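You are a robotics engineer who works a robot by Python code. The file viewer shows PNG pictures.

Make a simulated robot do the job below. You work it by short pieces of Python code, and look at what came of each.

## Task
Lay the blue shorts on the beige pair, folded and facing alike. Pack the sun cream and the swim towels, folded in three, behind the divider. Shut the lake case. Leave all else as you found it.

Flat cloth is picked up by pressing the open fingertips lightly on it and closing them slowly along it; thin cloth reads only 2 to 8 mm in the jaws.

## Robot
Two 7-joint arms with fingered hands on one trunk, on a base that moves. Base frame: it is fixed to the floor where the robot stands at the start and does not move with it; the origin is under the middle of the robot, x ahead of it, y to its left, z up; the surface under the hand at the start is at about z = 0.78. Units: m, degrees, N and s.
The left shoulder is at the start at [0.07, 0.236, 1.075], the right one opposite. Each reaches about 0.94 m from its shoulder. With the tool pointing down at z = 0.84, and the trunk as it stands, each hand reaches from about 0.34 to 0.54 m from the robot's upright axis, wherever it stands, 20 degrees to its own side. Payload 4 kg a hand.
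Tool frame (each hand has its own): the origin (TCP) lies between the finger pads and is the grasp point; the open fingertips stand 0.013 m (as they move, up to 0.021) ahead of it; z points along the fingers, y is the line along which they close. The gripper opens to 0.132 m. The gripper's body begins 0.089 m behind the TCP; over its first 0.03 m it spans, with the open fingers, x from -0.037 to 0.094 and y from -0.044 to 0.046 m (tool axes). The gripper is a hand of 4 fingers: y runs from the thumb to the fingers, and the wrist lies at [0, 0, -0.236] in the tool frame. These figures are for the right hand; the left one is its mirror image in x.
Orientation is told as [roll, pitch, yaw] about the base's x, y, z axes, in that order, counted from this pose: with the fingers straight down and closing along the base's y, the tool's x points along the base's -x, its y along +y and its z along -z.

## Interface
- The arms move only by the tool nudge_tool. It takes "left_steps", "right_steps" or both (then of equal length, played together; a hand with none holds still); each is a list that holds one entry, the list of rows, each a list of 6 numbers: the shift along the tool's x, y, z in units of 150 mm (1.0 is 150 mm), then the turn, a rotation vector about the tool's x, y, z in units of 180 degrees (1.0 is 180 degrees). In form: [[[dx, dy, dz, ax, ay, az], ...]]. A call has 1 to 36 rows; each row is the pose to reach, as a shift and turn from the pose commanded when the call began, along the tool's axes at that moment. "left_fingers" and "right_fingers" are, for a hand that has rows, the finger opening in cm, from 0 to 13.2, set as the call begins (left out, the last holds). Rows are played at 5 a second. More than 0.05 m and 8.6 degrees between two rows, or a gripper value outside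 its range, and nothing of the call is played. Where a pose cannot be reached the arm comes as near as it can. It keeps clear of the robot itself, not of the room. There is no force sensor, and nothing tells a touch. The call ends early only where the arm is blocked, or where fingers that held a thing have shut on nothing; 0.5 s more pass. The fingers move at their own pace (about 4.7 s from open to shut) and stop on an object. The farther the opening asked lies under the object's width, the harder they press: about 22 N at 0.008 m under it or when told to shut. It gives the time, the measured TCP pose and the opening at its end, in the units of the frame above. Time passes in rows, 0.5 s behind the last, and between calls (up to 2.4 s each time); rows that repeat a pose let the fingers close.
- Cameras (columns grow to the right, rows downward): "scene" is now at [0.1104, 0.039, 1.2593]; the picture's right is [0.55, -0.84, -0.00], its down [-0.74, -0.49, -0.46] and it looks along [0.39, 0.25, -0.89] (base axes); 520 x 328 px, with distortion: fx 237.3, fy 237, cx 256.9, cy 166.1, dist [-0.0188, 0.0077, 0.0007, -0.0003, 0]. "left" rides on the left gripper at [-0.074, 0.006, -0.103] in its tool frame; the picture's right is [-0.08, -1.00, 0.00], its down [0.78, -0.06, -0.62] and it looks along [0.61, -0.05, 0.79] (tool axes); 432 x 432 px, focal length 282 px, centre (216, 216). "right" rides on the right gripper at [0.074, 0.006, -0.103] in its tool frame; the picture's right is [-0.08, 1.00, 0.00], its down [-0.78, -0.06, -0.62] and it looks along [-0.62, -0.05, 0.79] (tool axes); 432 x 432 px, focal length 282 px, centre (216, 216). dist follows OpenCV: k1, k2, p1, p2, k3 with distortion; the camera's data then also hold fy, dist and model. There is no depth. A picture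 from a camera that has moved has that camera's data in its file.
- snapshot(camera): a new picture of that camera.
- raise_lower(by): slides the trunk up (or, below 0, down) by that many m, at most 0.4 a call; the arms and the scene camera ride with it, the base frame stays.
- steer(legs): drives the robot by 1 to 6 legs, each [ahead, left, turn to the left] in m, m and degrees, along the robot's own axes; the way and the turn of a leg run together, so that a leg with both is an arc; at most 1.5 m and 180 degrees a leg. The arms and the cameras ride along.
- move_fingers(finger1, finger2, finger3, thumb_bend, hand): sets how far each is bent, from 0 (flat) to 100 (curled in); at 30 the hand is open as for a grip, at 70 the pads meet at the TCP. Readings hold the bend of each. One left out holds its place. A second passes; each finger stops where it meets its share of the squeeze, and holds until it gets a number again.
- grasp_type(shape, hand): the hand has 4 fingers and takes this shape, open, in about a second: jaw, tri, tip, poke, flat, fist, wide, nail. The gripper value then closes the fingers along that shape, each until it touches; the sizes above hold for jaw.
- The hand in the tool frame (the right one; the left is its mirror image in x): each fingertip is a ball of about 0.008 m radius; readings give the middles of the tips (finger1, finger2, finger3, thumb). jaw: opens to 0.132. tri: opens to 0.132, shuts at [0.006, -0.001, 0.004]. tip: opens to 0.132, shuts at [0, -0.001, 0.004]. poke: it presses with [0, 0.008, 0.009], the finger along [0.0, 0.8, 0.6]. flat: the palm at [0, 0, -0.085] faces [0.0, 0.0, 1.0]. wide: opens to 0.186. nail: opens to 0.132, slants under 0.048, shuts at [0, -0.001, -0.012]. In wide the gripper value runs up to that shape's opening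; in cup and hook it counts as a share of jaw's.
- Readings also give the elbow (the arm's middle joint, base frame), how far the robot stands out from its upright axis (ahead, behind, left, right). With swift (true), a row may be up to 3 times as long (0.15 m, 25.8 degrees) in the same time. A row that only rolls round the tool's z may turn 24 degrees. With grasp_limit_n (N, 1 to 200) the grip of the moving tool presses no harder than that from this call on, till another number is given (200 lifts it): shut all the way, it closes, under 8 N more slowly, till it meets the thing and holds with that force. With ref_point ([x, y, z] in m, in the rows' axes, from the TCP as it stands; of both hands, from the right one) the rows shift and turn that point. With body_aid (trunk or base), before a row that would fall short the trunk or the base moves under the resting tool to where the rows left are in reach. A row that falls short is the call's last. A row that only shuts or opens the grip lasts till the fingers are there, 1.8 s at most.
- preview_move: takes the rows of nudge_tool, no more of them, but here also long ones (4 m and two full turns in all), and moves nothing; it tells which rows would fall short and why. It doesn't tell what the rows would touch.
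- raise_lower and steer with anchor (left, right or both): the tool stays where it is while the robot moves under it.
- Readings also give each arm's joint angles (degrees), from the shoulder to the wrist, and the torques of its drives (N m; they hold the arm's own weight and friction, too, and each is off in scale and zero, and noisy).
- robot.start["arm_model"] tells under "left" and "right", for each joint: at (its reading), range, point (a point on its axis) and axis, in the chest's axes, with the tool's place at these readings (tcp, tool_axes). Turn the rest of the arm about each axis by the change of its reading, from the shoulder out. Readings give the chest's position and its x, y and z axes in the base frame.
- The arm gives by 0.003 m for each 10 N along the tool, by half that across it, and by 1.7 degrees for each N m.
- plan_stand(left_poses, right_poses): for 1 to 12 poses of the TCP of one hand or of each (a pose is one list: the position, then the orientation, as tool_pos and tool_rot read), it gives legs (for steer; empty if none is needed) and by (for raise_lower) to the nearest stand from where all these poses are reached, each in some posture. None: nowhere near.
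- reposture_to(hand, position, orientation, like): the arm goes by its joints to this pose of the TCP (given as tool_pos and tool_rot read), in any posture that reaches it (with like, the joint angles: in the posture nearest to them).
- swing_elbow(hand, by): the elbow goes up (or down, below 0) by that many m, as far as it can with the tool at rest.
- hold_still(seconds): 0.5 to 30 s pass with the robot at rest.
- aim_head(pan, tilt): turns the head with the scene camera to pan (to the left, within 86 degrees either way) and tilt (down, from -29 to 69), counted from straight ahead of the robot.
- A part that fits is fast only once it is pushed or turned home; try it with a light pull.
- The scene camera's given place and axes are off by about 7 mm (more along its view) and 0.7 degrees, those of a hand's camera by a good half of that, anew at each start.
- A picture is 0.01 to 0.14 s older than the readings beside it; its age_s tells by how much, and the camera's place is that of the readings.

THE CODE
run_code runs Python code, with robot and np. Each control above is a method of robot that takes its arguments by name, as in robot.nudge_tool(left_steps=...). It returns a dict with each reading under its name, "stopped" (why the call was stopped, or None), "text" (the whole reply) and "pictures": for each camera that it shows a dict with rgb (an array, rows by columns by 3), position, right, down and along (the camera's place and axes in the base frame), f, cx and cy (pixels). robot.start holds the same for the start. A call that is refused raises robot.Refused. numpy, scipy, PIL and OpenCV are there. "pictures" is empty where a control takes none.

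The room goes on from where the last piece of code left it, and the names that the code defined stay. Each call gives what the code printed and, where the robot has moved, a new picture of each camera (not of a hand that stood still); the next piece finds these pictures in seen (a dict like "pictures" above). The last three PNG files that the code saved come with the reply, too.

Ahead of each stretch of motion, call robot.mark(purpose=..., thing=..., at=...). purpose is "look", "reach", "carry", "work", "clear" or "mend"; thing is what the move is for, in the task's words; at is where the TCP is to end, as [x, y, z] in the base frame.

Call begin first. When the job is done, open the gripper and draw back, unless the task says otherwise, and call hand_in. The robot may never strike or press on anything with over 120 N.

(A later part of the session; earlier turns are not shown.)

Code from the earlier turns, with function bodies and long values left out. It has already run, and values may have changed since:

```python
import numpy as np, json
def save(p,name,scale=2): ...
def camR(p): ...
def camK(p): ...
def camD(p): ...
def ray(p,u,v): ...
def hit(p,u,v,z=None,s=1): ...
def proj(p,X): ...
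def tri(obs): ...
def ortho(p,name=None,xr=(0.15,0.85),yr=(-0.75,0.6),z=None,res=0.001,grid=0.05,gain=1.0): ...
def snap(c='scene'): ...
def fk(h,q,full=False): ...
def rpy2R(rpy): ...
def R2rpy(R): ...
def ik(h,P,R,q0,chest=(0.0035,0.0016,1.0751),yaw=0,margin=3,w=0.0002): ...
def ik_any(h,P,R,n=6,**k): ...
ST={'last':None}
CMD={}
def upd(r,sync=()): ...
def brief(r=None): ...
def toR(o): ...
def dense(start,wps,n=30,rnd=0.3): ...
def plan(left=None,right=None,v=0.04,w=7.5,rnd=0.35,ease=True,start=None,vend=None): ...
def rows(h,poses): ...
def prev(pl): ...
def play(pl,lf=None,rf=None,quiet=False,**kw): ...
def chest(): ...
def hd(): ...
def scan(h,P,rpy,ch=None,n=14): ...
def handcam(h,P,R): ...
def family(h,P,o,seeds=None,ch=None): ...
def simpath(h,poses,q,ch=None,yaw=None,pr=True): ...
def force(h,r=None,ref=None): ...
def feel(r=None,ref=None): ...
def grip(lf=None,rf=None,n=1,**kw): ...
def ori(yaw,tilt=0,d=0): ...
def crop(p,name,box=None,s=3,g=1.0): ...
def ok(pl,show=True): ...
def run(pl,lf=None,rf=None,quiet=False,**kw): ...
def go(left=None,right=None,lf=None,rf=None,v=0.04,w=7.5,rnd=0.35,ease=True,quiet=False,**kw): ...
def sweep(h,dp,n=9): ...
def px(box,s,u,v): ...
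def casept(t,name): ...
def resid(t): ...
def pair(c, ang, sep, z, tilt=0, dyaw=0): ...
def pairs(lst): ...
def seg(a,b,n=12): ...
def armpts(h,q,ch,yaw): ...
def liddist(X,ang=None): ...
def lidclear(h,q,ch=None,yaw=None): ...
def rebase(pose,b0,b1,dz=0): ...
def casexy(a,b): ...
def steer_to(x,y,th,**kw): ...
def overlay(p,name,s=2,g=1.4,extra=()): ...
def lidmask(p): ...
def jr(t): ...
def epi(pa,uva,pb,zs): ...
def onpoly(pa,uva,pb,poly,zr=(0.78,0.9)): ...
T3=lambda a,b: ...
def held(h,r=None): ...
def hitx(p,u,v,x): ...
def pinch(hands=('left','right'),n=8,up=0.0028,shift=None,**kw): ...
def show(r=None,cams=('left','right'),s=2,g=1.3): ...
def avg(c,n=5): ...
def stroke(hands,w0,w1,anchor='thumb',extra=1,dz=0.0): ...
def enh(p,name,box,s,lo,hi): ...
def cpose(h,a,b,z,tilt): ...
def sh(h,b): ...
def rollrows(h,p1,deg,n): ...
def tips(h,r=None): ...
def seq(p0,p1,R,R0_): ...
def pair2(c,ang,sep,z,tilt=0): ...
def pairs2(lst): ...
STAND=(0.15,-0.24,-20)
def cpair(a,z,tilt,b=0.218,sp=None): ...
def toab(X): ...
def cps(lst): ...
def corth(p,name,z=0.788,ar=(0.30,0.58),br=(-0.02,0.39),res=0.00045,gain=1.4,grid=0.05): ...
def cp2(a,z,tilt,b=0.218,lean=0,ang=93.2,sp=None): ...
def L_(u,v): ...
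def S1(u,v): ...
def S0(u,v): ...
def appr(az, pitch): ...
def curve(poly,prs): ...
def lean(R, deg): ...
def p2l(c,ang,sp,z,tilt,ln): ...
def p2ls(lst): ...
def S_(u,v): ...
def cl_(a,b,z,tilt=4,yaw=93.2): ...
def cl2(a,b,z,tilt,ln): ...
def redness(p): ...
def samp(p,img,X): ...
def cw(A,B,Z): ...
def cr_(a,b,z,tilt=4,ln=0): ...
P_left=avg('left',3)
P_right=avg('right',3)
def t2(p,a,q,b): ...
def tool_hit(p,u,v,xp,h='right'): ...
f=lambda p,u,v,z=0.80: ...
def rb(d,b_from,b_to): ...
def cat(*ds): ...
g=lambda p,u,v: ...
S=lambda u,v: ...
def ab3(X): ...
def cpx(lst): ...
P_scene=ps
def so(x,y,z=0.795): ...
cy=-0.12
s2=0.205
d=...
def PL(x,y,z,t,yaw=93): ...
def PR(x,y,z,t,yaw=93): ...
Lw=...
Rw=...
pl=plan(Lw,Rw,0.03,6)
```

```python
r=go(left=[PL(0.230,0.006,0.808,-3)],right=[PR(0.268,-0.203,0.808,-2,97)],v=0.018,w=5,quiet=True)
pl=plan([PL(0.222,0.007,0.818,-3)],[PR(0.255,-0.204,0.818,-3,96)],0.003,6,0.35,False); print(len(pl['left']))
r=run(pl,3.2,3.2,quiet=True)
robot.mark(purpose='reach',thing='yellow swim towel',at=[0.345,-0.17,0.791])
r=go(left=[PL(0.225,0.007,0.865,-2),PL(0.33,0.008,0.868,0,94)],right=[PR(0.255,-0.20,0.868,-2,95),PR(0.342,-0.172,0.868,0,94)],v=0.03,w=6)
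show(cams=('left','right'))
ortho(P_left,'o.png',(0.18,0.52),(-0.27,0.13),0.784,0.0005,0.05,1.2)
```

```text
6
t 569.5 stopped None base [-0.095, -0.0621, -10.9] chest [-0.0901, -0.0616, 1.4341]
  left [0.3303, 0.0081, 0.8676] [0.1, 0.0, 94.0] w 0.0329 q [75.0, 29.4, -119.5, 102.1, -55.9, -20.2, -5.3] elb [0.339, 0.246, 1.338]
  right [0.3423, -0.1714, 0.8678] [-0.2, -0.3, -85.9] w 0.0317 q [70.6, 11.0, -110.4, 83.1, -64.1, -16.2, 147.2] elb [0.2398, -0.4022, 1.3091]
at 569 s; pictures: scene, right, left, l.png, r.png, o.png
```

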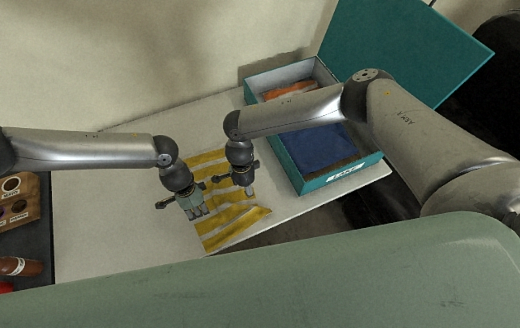

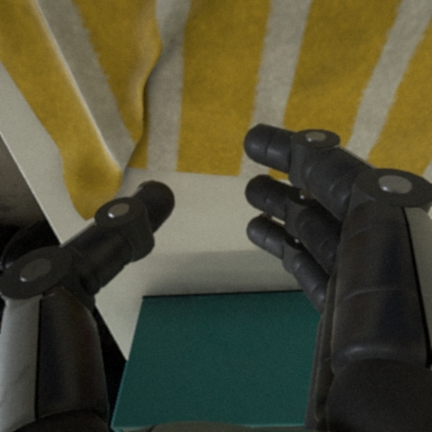

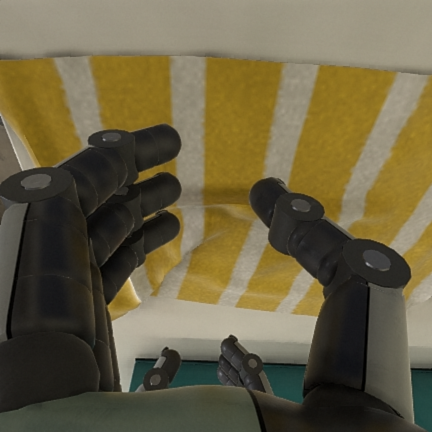

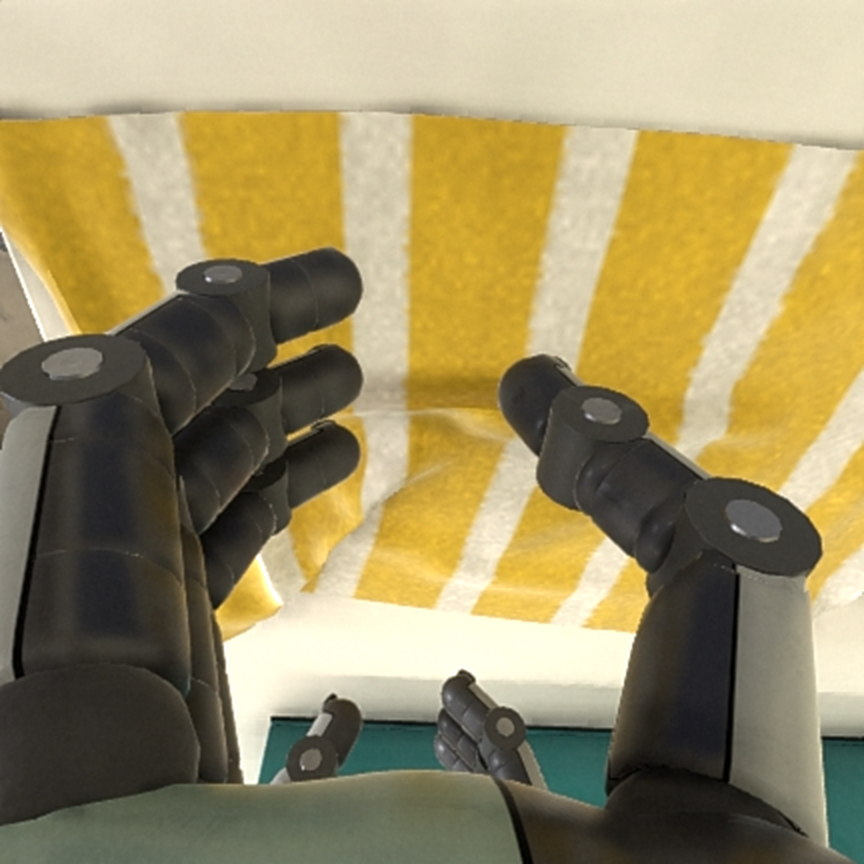

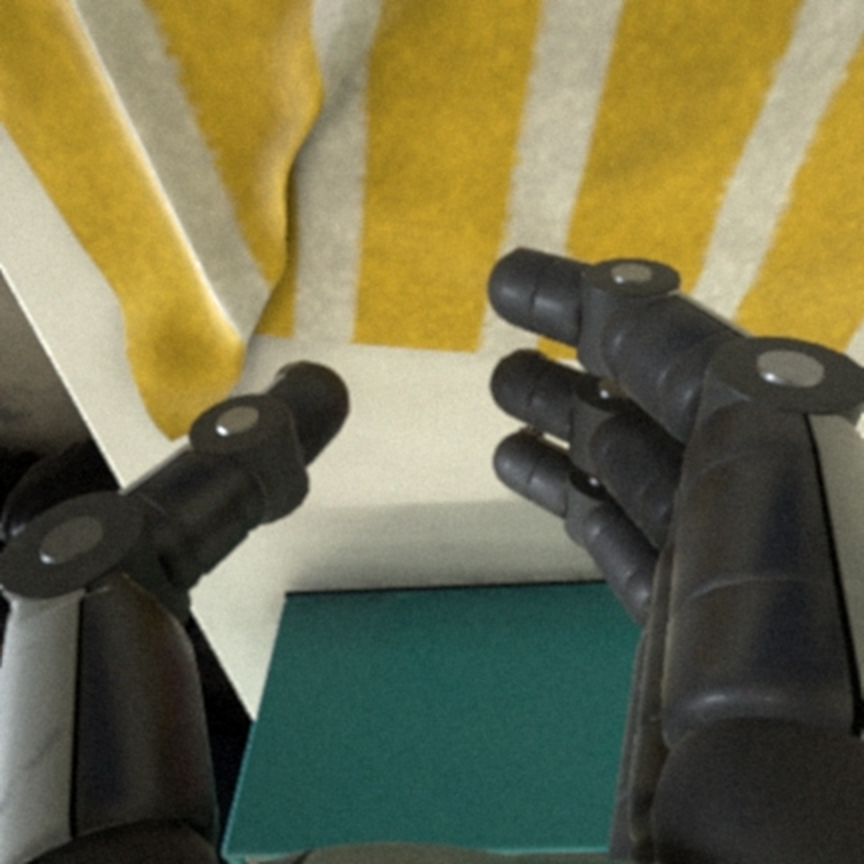

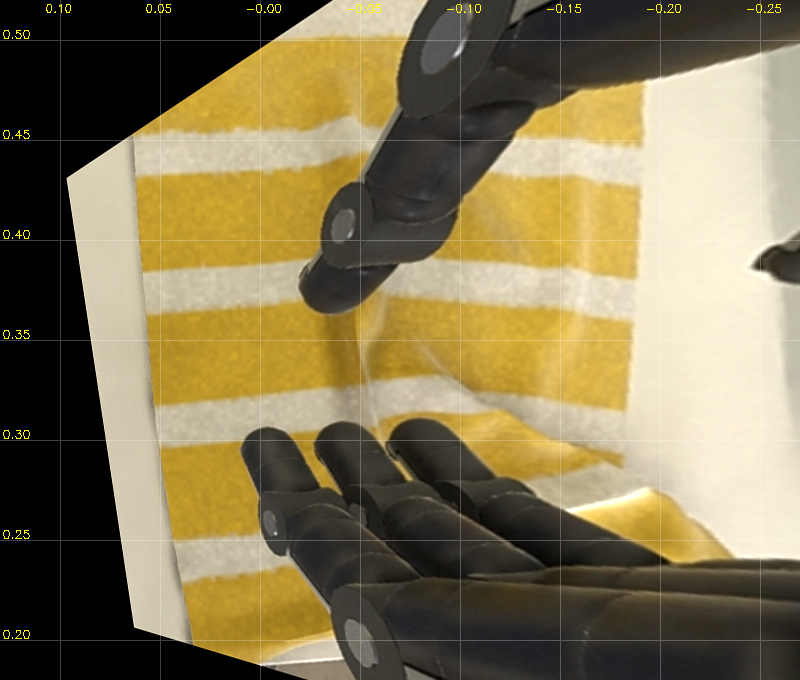

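```python
g=lambda p,u,v,z=0.784: hit(p,u,v,z,2)[:2].round(3).tolist()
print('flap',[g(P_right,u,v,0.79) for u,v in [(0,125),(125,305),(170,440),(243,345),(170,180),(140,240),(270,285),(290,170)]])
print('R line',[g(P_right,u,v) for u,v in [(355,342),(362,220),(368,110),(380,5)]])
print('L line',[g(P_left,u,v) for u,v in [(412,114),(410,250),(408,370)]])
ps=avg('scene',4); crop(ps,'s.png',(185,175,295,265),9,1.1)
```

```text
flap [[0.219, -0.126], [0.235, -0.182], [0.233, -0.242], [0.273, -0.198], [0.263, -0.141], [0.248, -0.16], [0.287, -0.175], [0.3, -0.139]]
R line [[0.313, -0.2], [0.319, -0.155], [0.323, -0.124], [0.328, -0.1]]
L line [[0.317, 0.053], [0.322, 0.013], [0.327, -0.034]]
at 569 s; pictures: s.png
```

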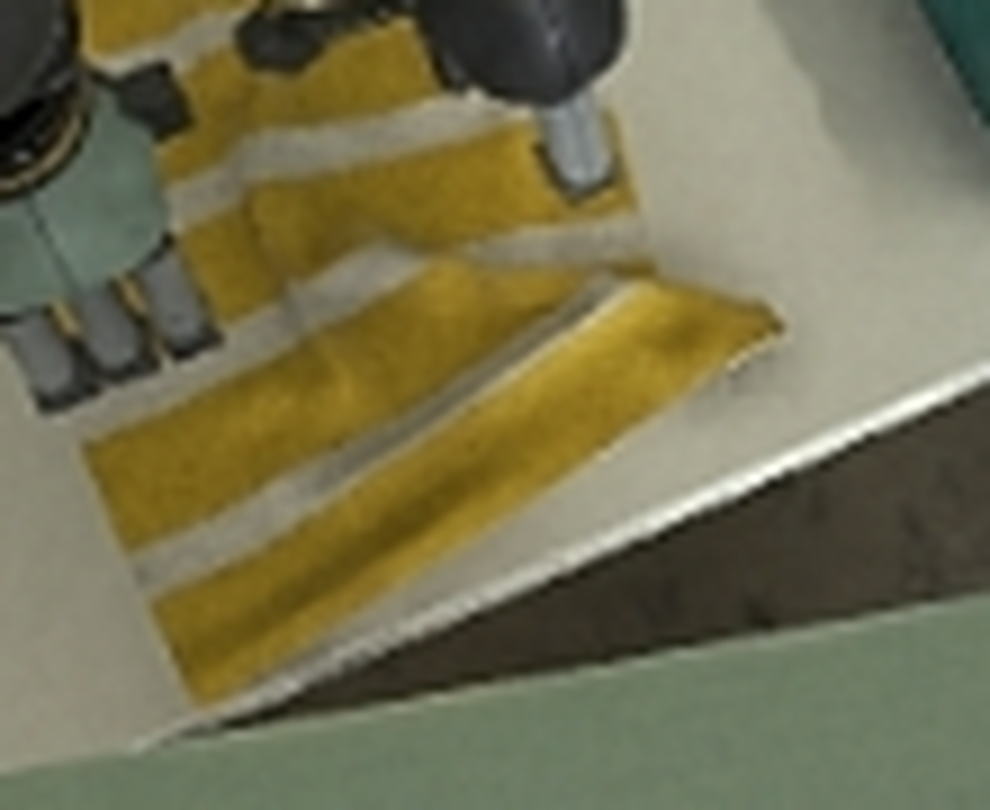

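```python
robot.mark(purpose='work',thing='yellow swim towel',at=[0.228,-0.178,0.798])
Rt=lambda x,y,z: (np.array([x,y,z]),ori(-86,16,3))
pl=plan([PL(0.319,0.010,0.85,0,96)],[Rt(0.275,-0.176,0.84),Rt(0.271,-0.176,0.7985)],0.025,6)
r=run(pl,quiet=True)
print(tips('right').round(3))
r=go(right=[Rt(0.230,-0.178,0.7985)],v=0.012,quiet=True)
robot.mark(purpose='reach',thing='yellow swim towel',at=[0.316,-0.157,0.791])
r=go(right=[Rt(0.232,-0.178,0.83),PR(0.31,-0.16,0.85,1.5,88)],v=0.03,w=7)
show(cams=('left','right'))
```

```text
Traceback (most recent call last):
  File "code224", line 3, in <module>
    pl=plan([PL(0.319,0.010,0.85,0,96)],[Rt(0.275,-0.176,0.84),Rt(0.271,-0.176,0.7985)],0.025,6)
  File "code8", line 33, in plan
    cost=c if cost is None else np.maximum(cost,c)
                                ~~~~~~~~~~^^^^^^^^
ValueError: operands could not be broadcast together with shapes (30,) (60,)
at 569 s; pictures: none, as the robot has not moved
```

```python
robot.mark(purpose='work',thing='yellow swim towel',at=[0.228,-0.178,0.798])
pl=plan([PL(0.322,0.009,0.858,0,95),PL(0.319,0.010,0.85,0,96)],[Rt(0.275,-0.176,0.84),Rt(0.271,-0.176,0.7985)],0.025,6)
r=run(pl,quiet=True)
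print(tips('right').round(3))
r=go(right=[Rt(0.230,-0.178,0.7985)],v=0.012,quiet=True)
robot.mark(purpose='reach',thing='yellow swim towel',at=[0.316,-0.157,0.791])
r=go(right=[Rt(0.232,-0.178,0.83),PR(0.31,-0.165,0.85,1.5,88)],v=0.03,w=7)
show(cams=('left','right'))
```

```text
[[ 0.295 -0.151  0.802]
 [ 0.296 -0.174  0.801]
 [ 0.298 -0.197  0.802]
 [ 0.25  -0.177  0.79 ]]
t 574.2 stopped None base [-0.095, -0.0621, -10.9] chest [-0.0905, -0.0617, 1.4347]
  left [0.319, 0.0096, 0.8501] [0.2, 0.0, 95.9] w 0.0329 q [72.5, 29.1, -120.0, 101.0, -54.2, -21.9, -4.5] elb [0.3349, 0.2451, 1.3251]
  right [0.3107, -0.164, 0.8494] [1.4, 0.3, -92.0] w 0.0328 q [62.5, 14.2, -103.9, 86.7, -66.2, -26.7, 151.6] elb [0.2161, -0.416, 1.2689]
at 574 s; pictures: scene, right, left, l.png, r.png
```

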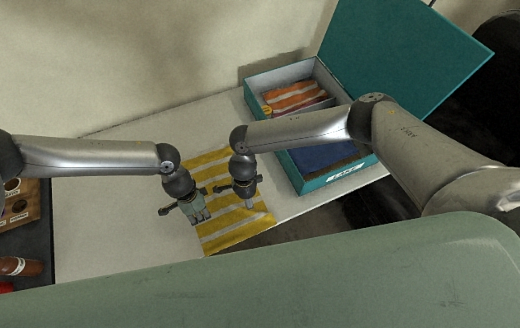

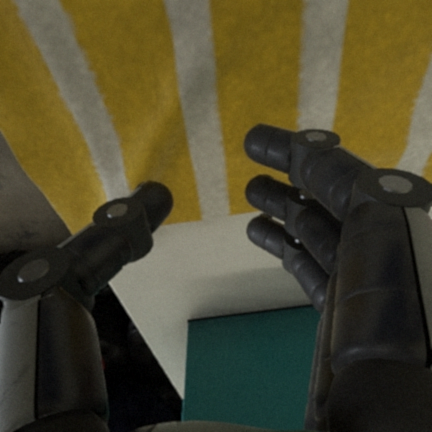

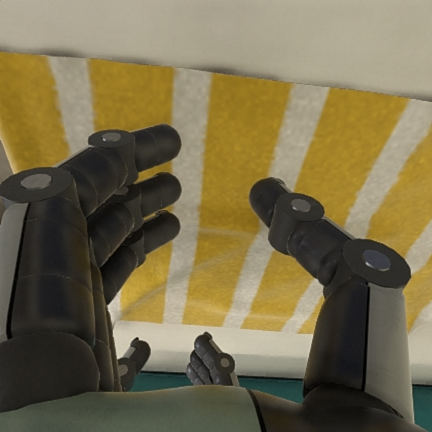

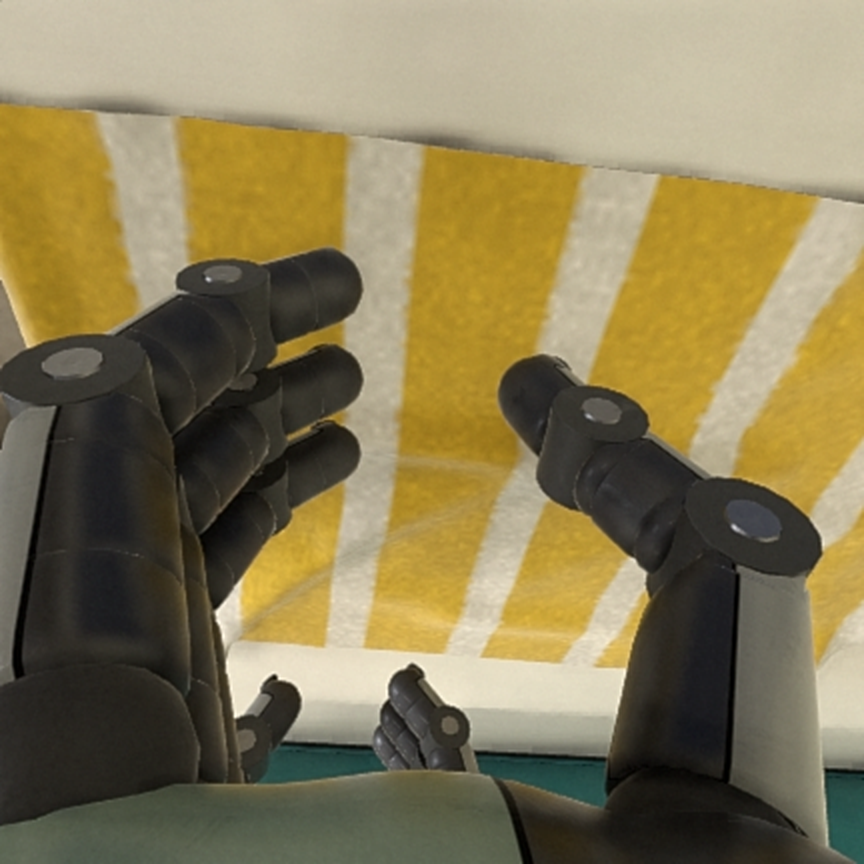

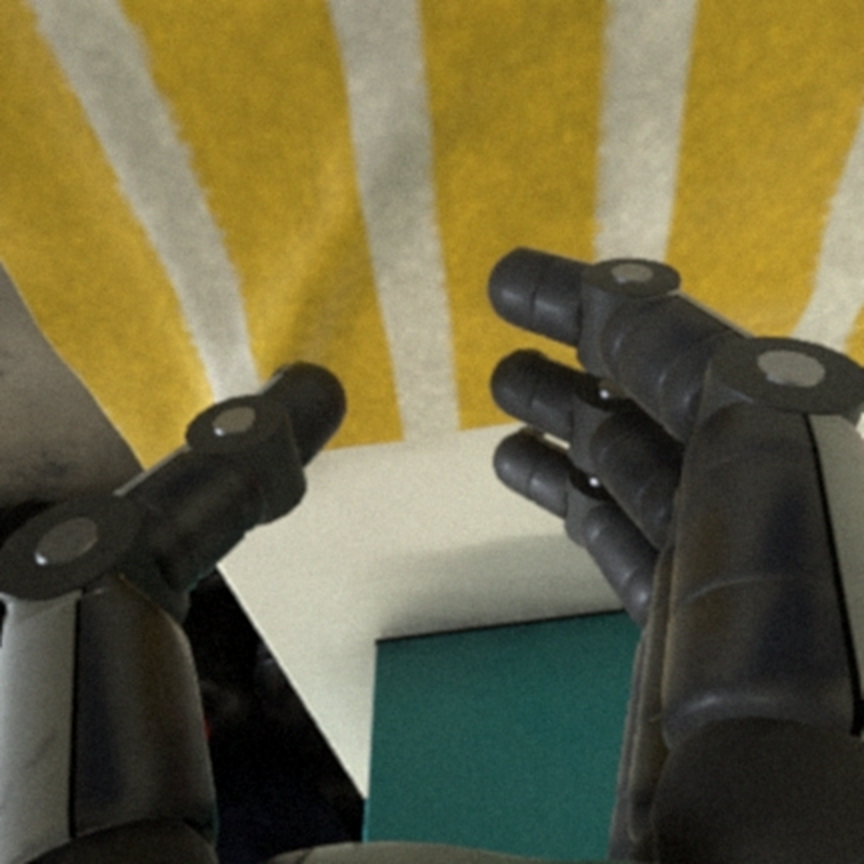

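```python
Rl=np.array([g(P_right,u,v) for u,v in [(459,430),(442,260),(430,130),(417,5)]]); Ll=np.array([g(P_left,u,v) for u,v in [(424,147),(413,260),(403,380)]])
print(Rl,Ll)
yl=Ll[0,1]-0.001-0.041; yr=Rl[0,1]+0.041
xl=np.interp(yl,Ll[::-1,1],Ll[::-1,0])-0.003; xr=np.interp(yr,Rl[:,1],Rl[:,0])-0.003
al=90+np.degrees(np.arctan2(Ll[2,0]-Ll[0,0],Ll[0,1]-Ll[2,1])); ar=90+np.degrees(np.arctan2(Rl[0,0]-Rl[2,0],Rl[2,1]-Rl[0,1]))
print(xl,yl,al,xr,yr,ar)
RL=ori(al,-1.5,al-90); RR=ori(ar-180,1.5,ar-90)
r=go(left=[(np.array([xl,yl,0.791]),RL)],right=[(np.array([xr,yr,0.791]),RR)],v=0.025,w=7,quiet=True)
print(tips('left').round(3),tips('right').round(3))
pinch(n=8)
show()
```

```text
[[ 0.316 -0.22 ]
 [ 0.316 -0.154]
 [ 0.317 -0.118]
 [ 0.317 -0.091]] [[ 0.309  0.05 ]
 [ 0.311  0.018]
 [ 0.314 -0.026]]
0.30868181818181817 0.008 93.76403486490572 0.313 -0.179 89.43829466743345
[[ 0.285  0.029  0.79 ]
 [ 0.285  0.006  0.79 ]
 [ 0.287 -0.016  0.791]
 [ 0.334  0.01   0.791]] [[ 0.337 -0.154  0.79 ]
 [ 0.337 -0.178  0.789]
 [ 0.337 -0.201  0.791]
 [ 0.288 -0.177  0.791]]
left {'dy': np.float64(0.0142), 'dz': np.float64(0.0043), 'dist': np.float64(0.0148)} 0.001 [73.0, 69.0, 72.0, 73.0]
right {'dy': np.float64(0.012), 'dz': np.float64(0.0035), 'dist': np.float64(0.0125)} 0.0 [76.0, 71.0, 75.0, 69.0]
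at 580 s; pictures: scene, right, left, l.png, r.png
```

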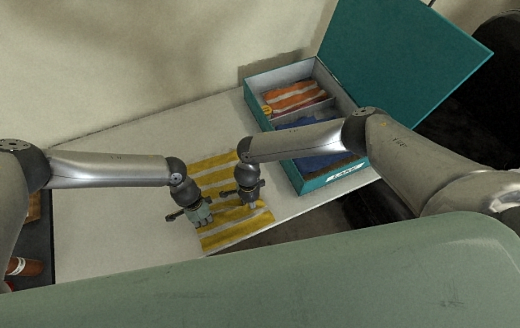

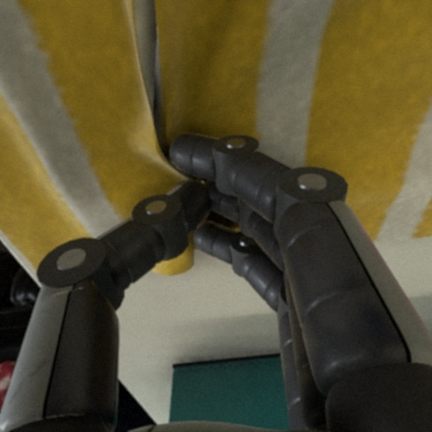

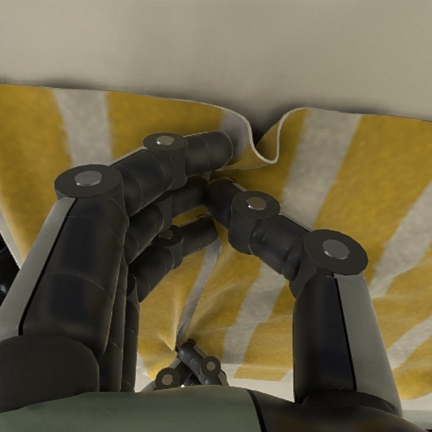

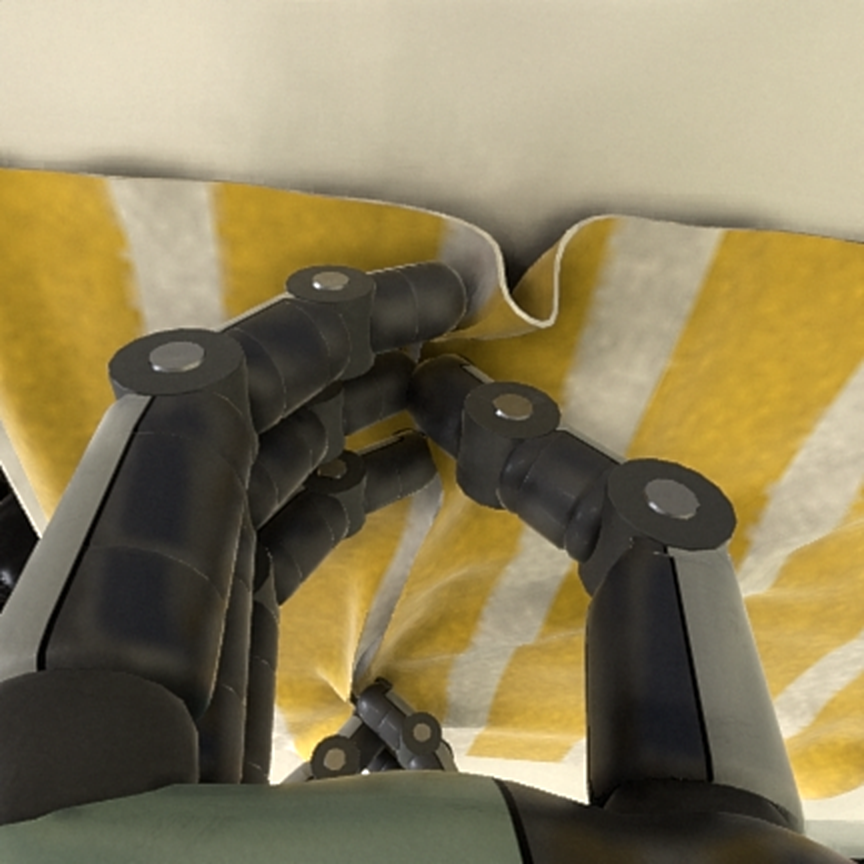

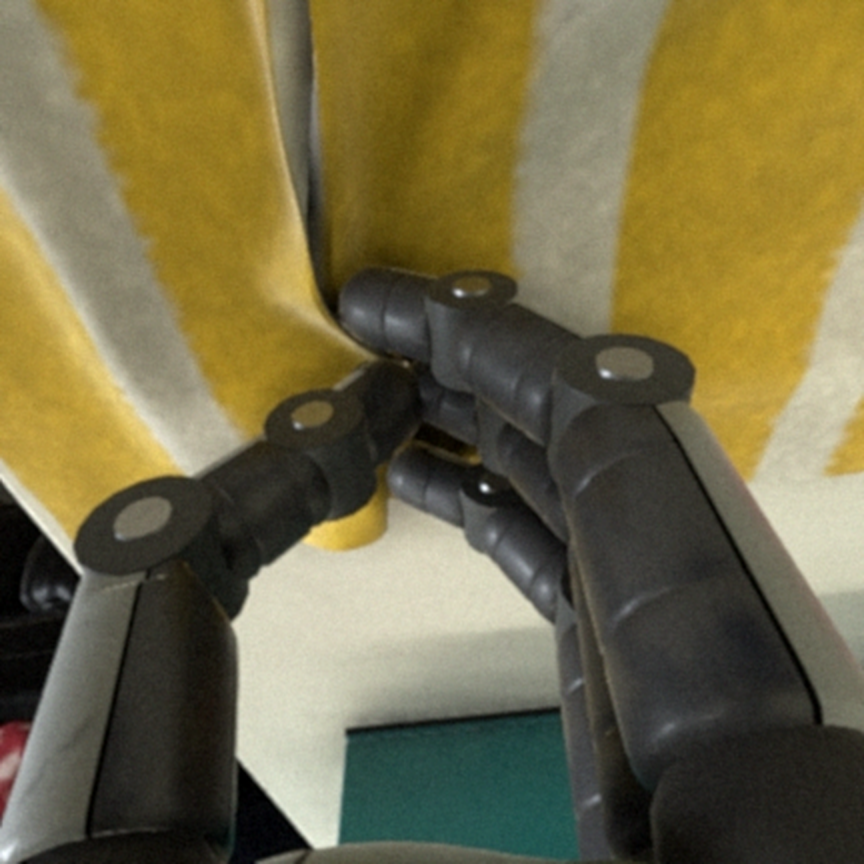

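```python
robot.mark(purpose='carry',thing='yellow swim towel',at=[float(v) for v in cp2(0.40,0.85,10,0.222)[1][0]])
r=go(left=[(CMD['left'][0]+[0,0,0.035],None)],right=[(CMD['right'][0]+[0,0,0.035],None)],v=0.015)
print(held('left'),held('right'))
show()
```

```text
clock: 581.4
left_tool_pos: [0.3091, 0.0079, 0.8289]
left_tool_rot: [1.4, 0.0, 93.9]
left_width: 0.0
left_shape: jaw
left_bend: [73.0, 68.0, 73.0, 73.0]
left_fingertips: [[-0.023, 0.0007, 0.0024], [0.0009, 0.0102, 0.0056], [0.0219, 0.0024, 0.0025], [-0.0003, -0.0032, 0.0007]]
left_joint angles: [70.4, 27.6, -121.3, 98.1, -51.7, -21.3, -7.8]
left_joint torques: [15.59, 0.0, 6.06, 1.6, -0.07, -0.1, 0.08]
left_elbow: [0.3328, 0.237, 1.312]
right_tool_pos: [0.3136, -0.1791, 0.8284]
right_tool_rot: [1.5, -0.3, -90.6]
right_width: 0.0
right_shape: jaw
right_bend: [73.0, 70.0, 73.0, 71.0]
right_fingertips: [[0.0237, 0.0002, 0.0041], [-0.0003, 0.0071, 0.0059], [-0.0229, 0.0001, 0.0041], [-0.0002, -0.0079, 0.0023]]
right_joint angles: [61.2, 14.8, -105.3, 83.7, -63.2, -26.7, 146.5]
right_joint torques: [13.46, -0.72, 7.57, 3.34, -0.05, -0.01, 0.02]
right_elbow: [0.2111, -0.419, 1.2619]
left joints allow a turn about the tool's z of: [170.0, -200.0]
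right joints allow a turn about the tool's z of: [50.0, -340.0]
trunk travel left (down, up): [-0.914, 0.026]
robot x, y, heading: [-0.095, -0.0621, -10.9]
stands out: [0.51, 0.29, 0.45, 0.37]
chest position: [-0.0909, -0.0619, 1.4345]
chest axes: [[0.9828, -0.1844, -0.0035], [0.1844, 0.9828, -0.0004], [0.0035, -0.0003, 1.0]]
head pan, tilt: [-10.1, 62.0]
stopped in row 4 (left hand): the held thing left the tool; the commanded pose is now the measured one
Traceback (most recent call last):
  File "code227", line 2, in <module>
    r=go(left=[(CMD['left'][0]+[0,0,0.035],None)],right=[(CMD['right'][0]+[0,0,0.035],None)],v=0.015)
  File "code32", line 15, in go
    return run(plan(left,right,v,w,rnd,ease),lf,rf,quiet,**kw)
  File "code32", line 12, in run
    if r['stopped']: raise RuntimeError('stopped: '+str(r['stopped']))
                     ^^^^^^^^^^^^^^^^^^^^^^^^^^^^^^^^^^^^^^^^^^^^^^^^^
RuntimeError: stopped: stopped in row 4 (left hand): the held thing left the tool; the commanded pose is now the measured one
at 581 s; pictures: scene, right, left
```

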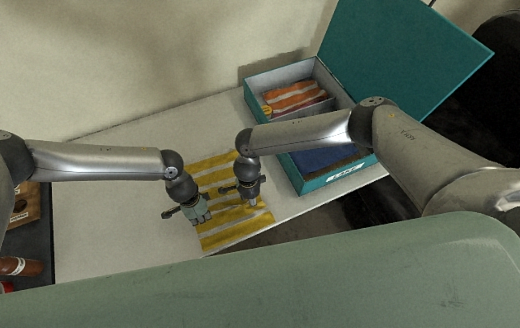

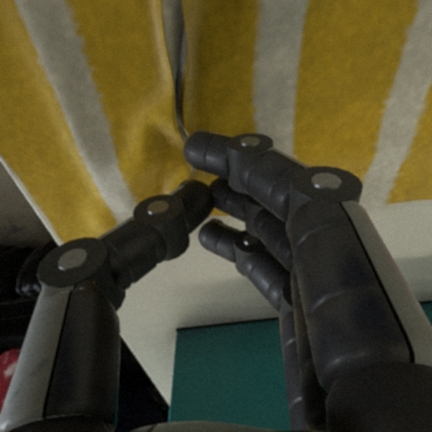

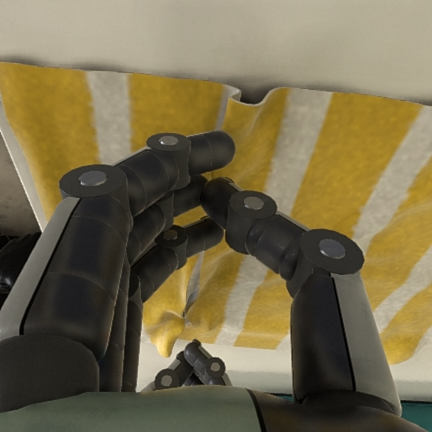

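```python
upd(ST['last'],('left','right'))
robot.mark(purpose='mend',thing='yellow swim towel',at=[0.313,-0.179,0.791])
r=grip(3.4,3.4,n=2)
print(r['left_width'],r['right_width'])
show()
ortho(P_left,'o.png',(0.2,0.45),(-0.27,0.1),0.786,0.0004,0.05,1.1)
```

```text
0.0337 0.0343
at 583 s; pictures: scene, right, left, l.png, r.png, o.png
```

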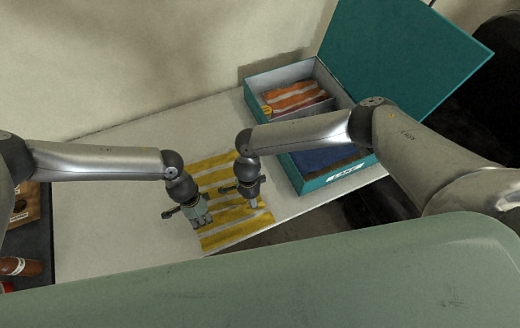

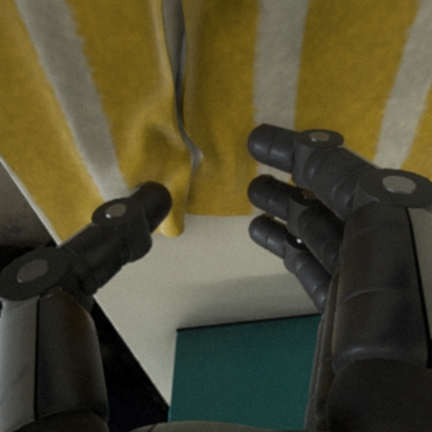

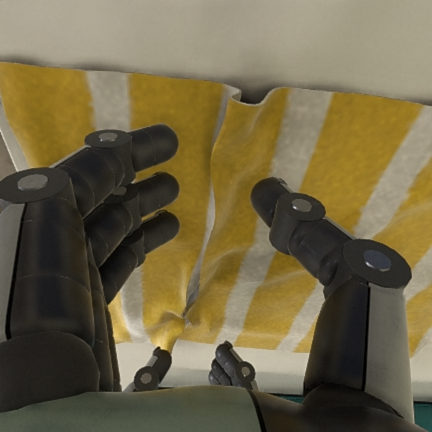

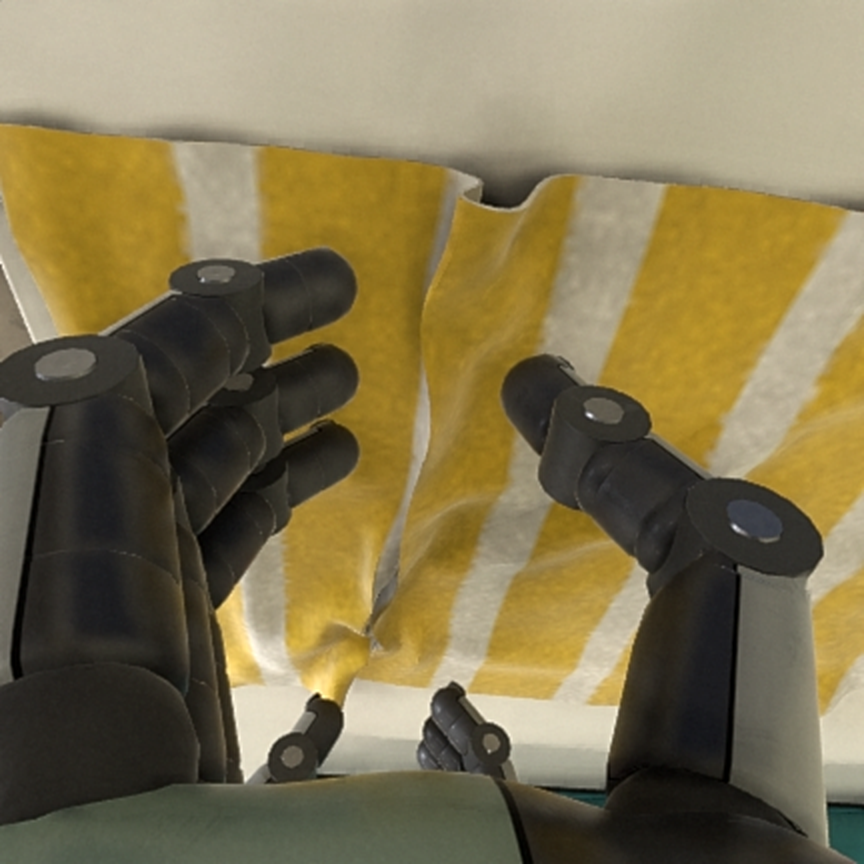

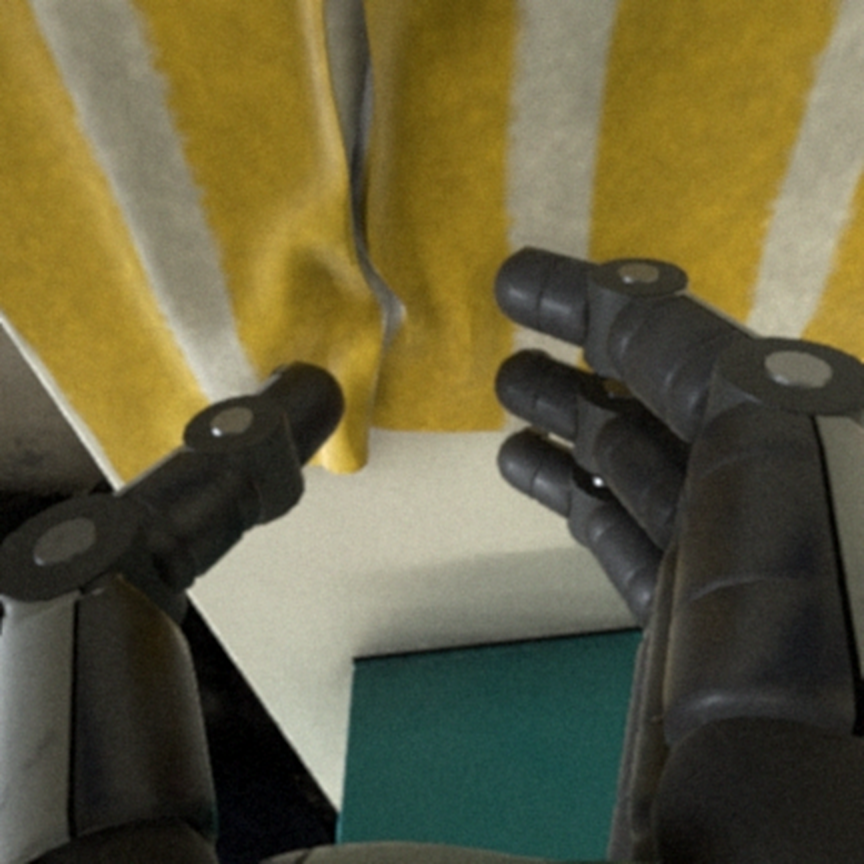

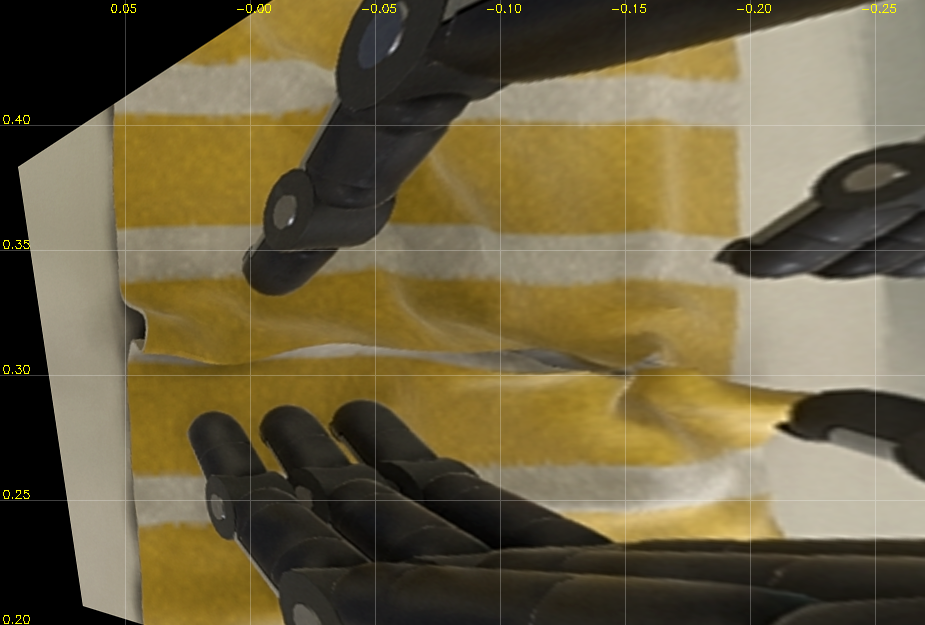

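```python
print('R',[g(P_right,u,v,0.786) for u,v in [(240,330),(215,250),(505,330),(508,250),(503,430),(385,320)]])
print('L',[g(P_left,u,v,0.786) for u,v in [(262,260),(550,310),(422,320),(575,177)]])
```

```text
R [[0.26, -0.175], [0.26, -0.152], [0.335, -0.183], [0.336, -0.159], [0.334, -0.219], [0.301, -0.176]]
L [[0.26, 0.019], [0.34, 0.017], [0.305, 0.008], [0.336, 0.052]]
at 583 s; pictures: none, as the robot has not moved
```

```python
RL=ori(91,-1.0,1); RR=ori(-90,1.5,0)
r=go(left=[(np.array([0.305,0.009,0.7912]),RL)],right=[(np.array([0.303,-0.178,0.7912]),RR)],lf=2.6,rf=2.6,v=0.015,w=7,quiet=True)
print(tips('left').round(3),tips('right').round(3))
pinch(n=7,up=0.0022)
show()
```

```text
[[ 0.283  0.031  0.79 ]
 [ 0.285  0.008  0.79 ]
 [ 0.285 -0.015  0.79 ]
 [ 0.323  0.009  0.791]] [[ 0.324 -0.154  0.79 ]
 [ 0.323 -0.178  0.789]
 [ 0.325 -0.199  0.79 ]
 [ 0.283 -0.177  0.79 ]]
left {'dy': np.float64(0.0163), 'dz': np.float64(0.004), 'dist': np.float64(0.0168)} 0.0036 [72.0, 68.0, 72.0, 71.0]
right {'dy': np.float64(0.0178), 'dz': np.float64(0.0024), 'dist': np.float64(0.018)} 0.0 [73.0, 69.0, 74.0, 70.0]
at 587 s; pictures: scene, right, left, l.png, r.png
```

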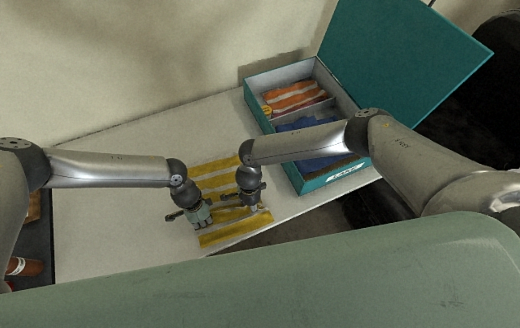

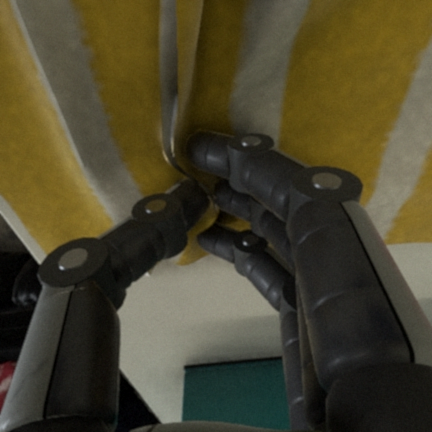

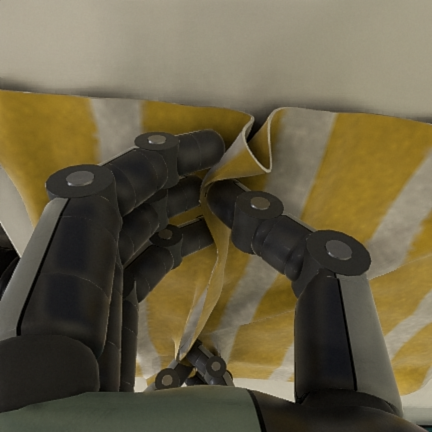

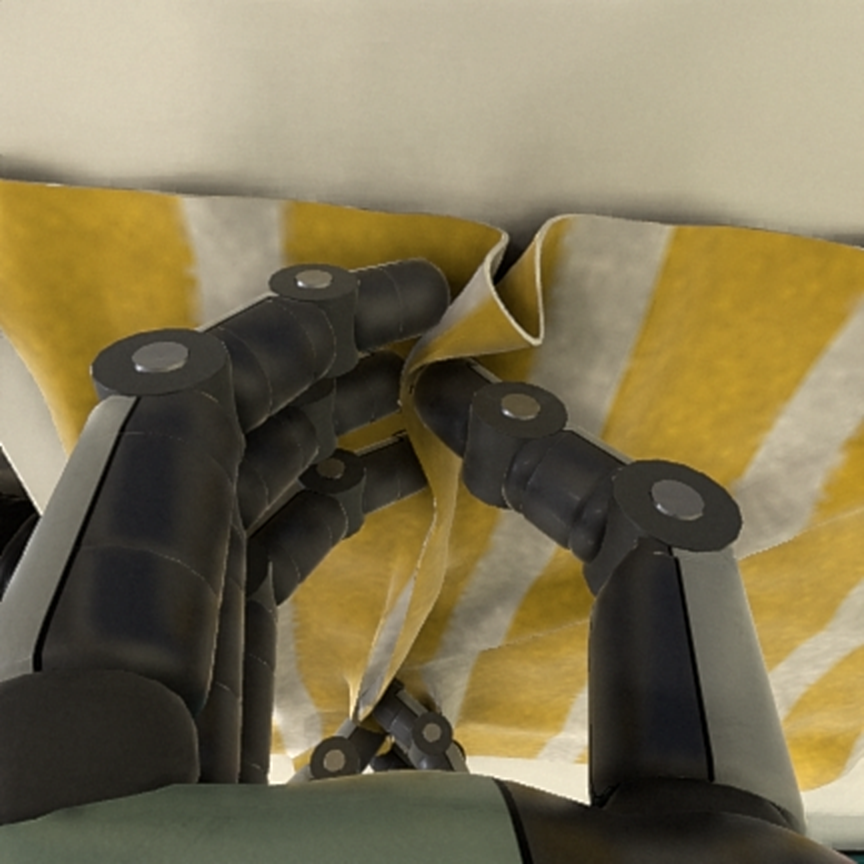

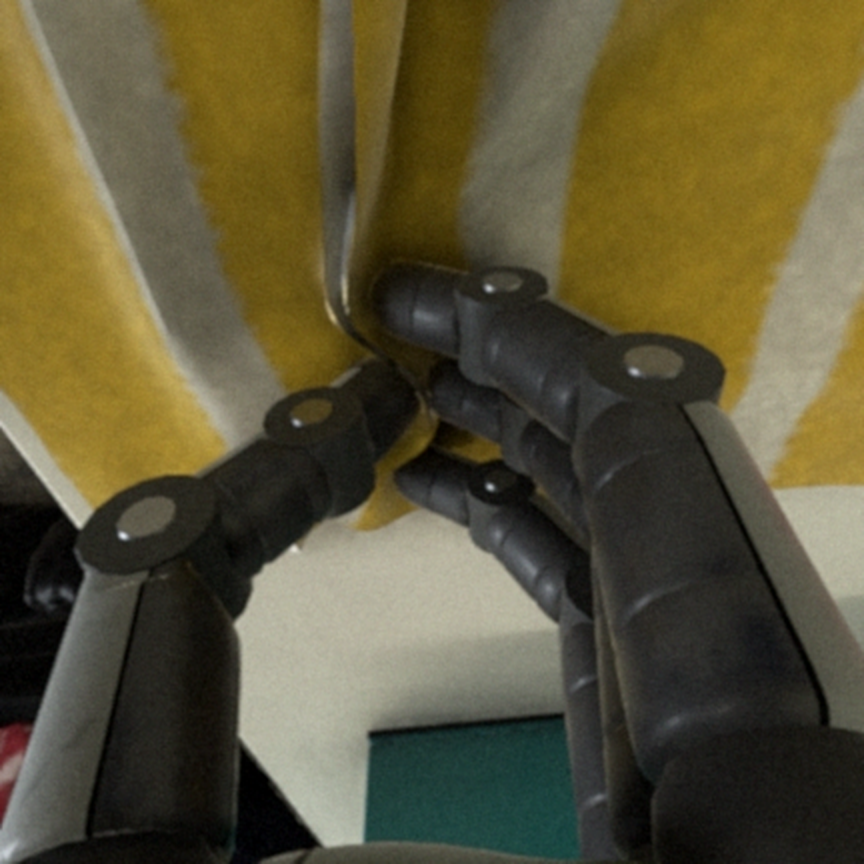

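```python
sep=0.196; b1=ST['last']['robot x, y, heading']
Lc,Rc=[rebase(p,STAND,b1) for p in cp2(0.345,1.21,32,0.214)]
robot.mark(purpose='carry',thing='yellow swim towel',at=[float(v) for v in Rc[0]])
d=p2ls([((0.315,-0.085),91,0.188,0.89,5,0),((0.375,-0.10),95,0.193,1.08,20,0),((0.41,-0.17),99,sep,1.19,29,0)])
r=go(left=d['left']+[Lc],right=d['right']+[Rc],v=0.03,w=6)
show(cams=('left','right'))
crop(snap('scene'),'s.png',(170,40,350,220),5,1.2)
```

```text
t 591.8 stopped None base [-0.095, -0.0621, -10.9] chest [-0.0917, -0.0658, 1.4349]
  left [0.3983, -0.1988, 1.2108] [-32.1, -0.1, 102.2] w 0.0007 q [128.8, -12.6, -116.9, 104.4, -70.9, 6.3, 44.3] elb [0.2609, 0.0061, 1.6321]
  right [0.44, -0.3873, 1.2103] [32.0, 0.2, -77.4] w 0.0 q [101.7, 59.1, -95.4, 118.6, -65.1, -11.5, 124.9] elb [0.0761, -0.6201, 1.474]
at 593 s; pictures: scene, right, left, l.png, r.png, s.png
```

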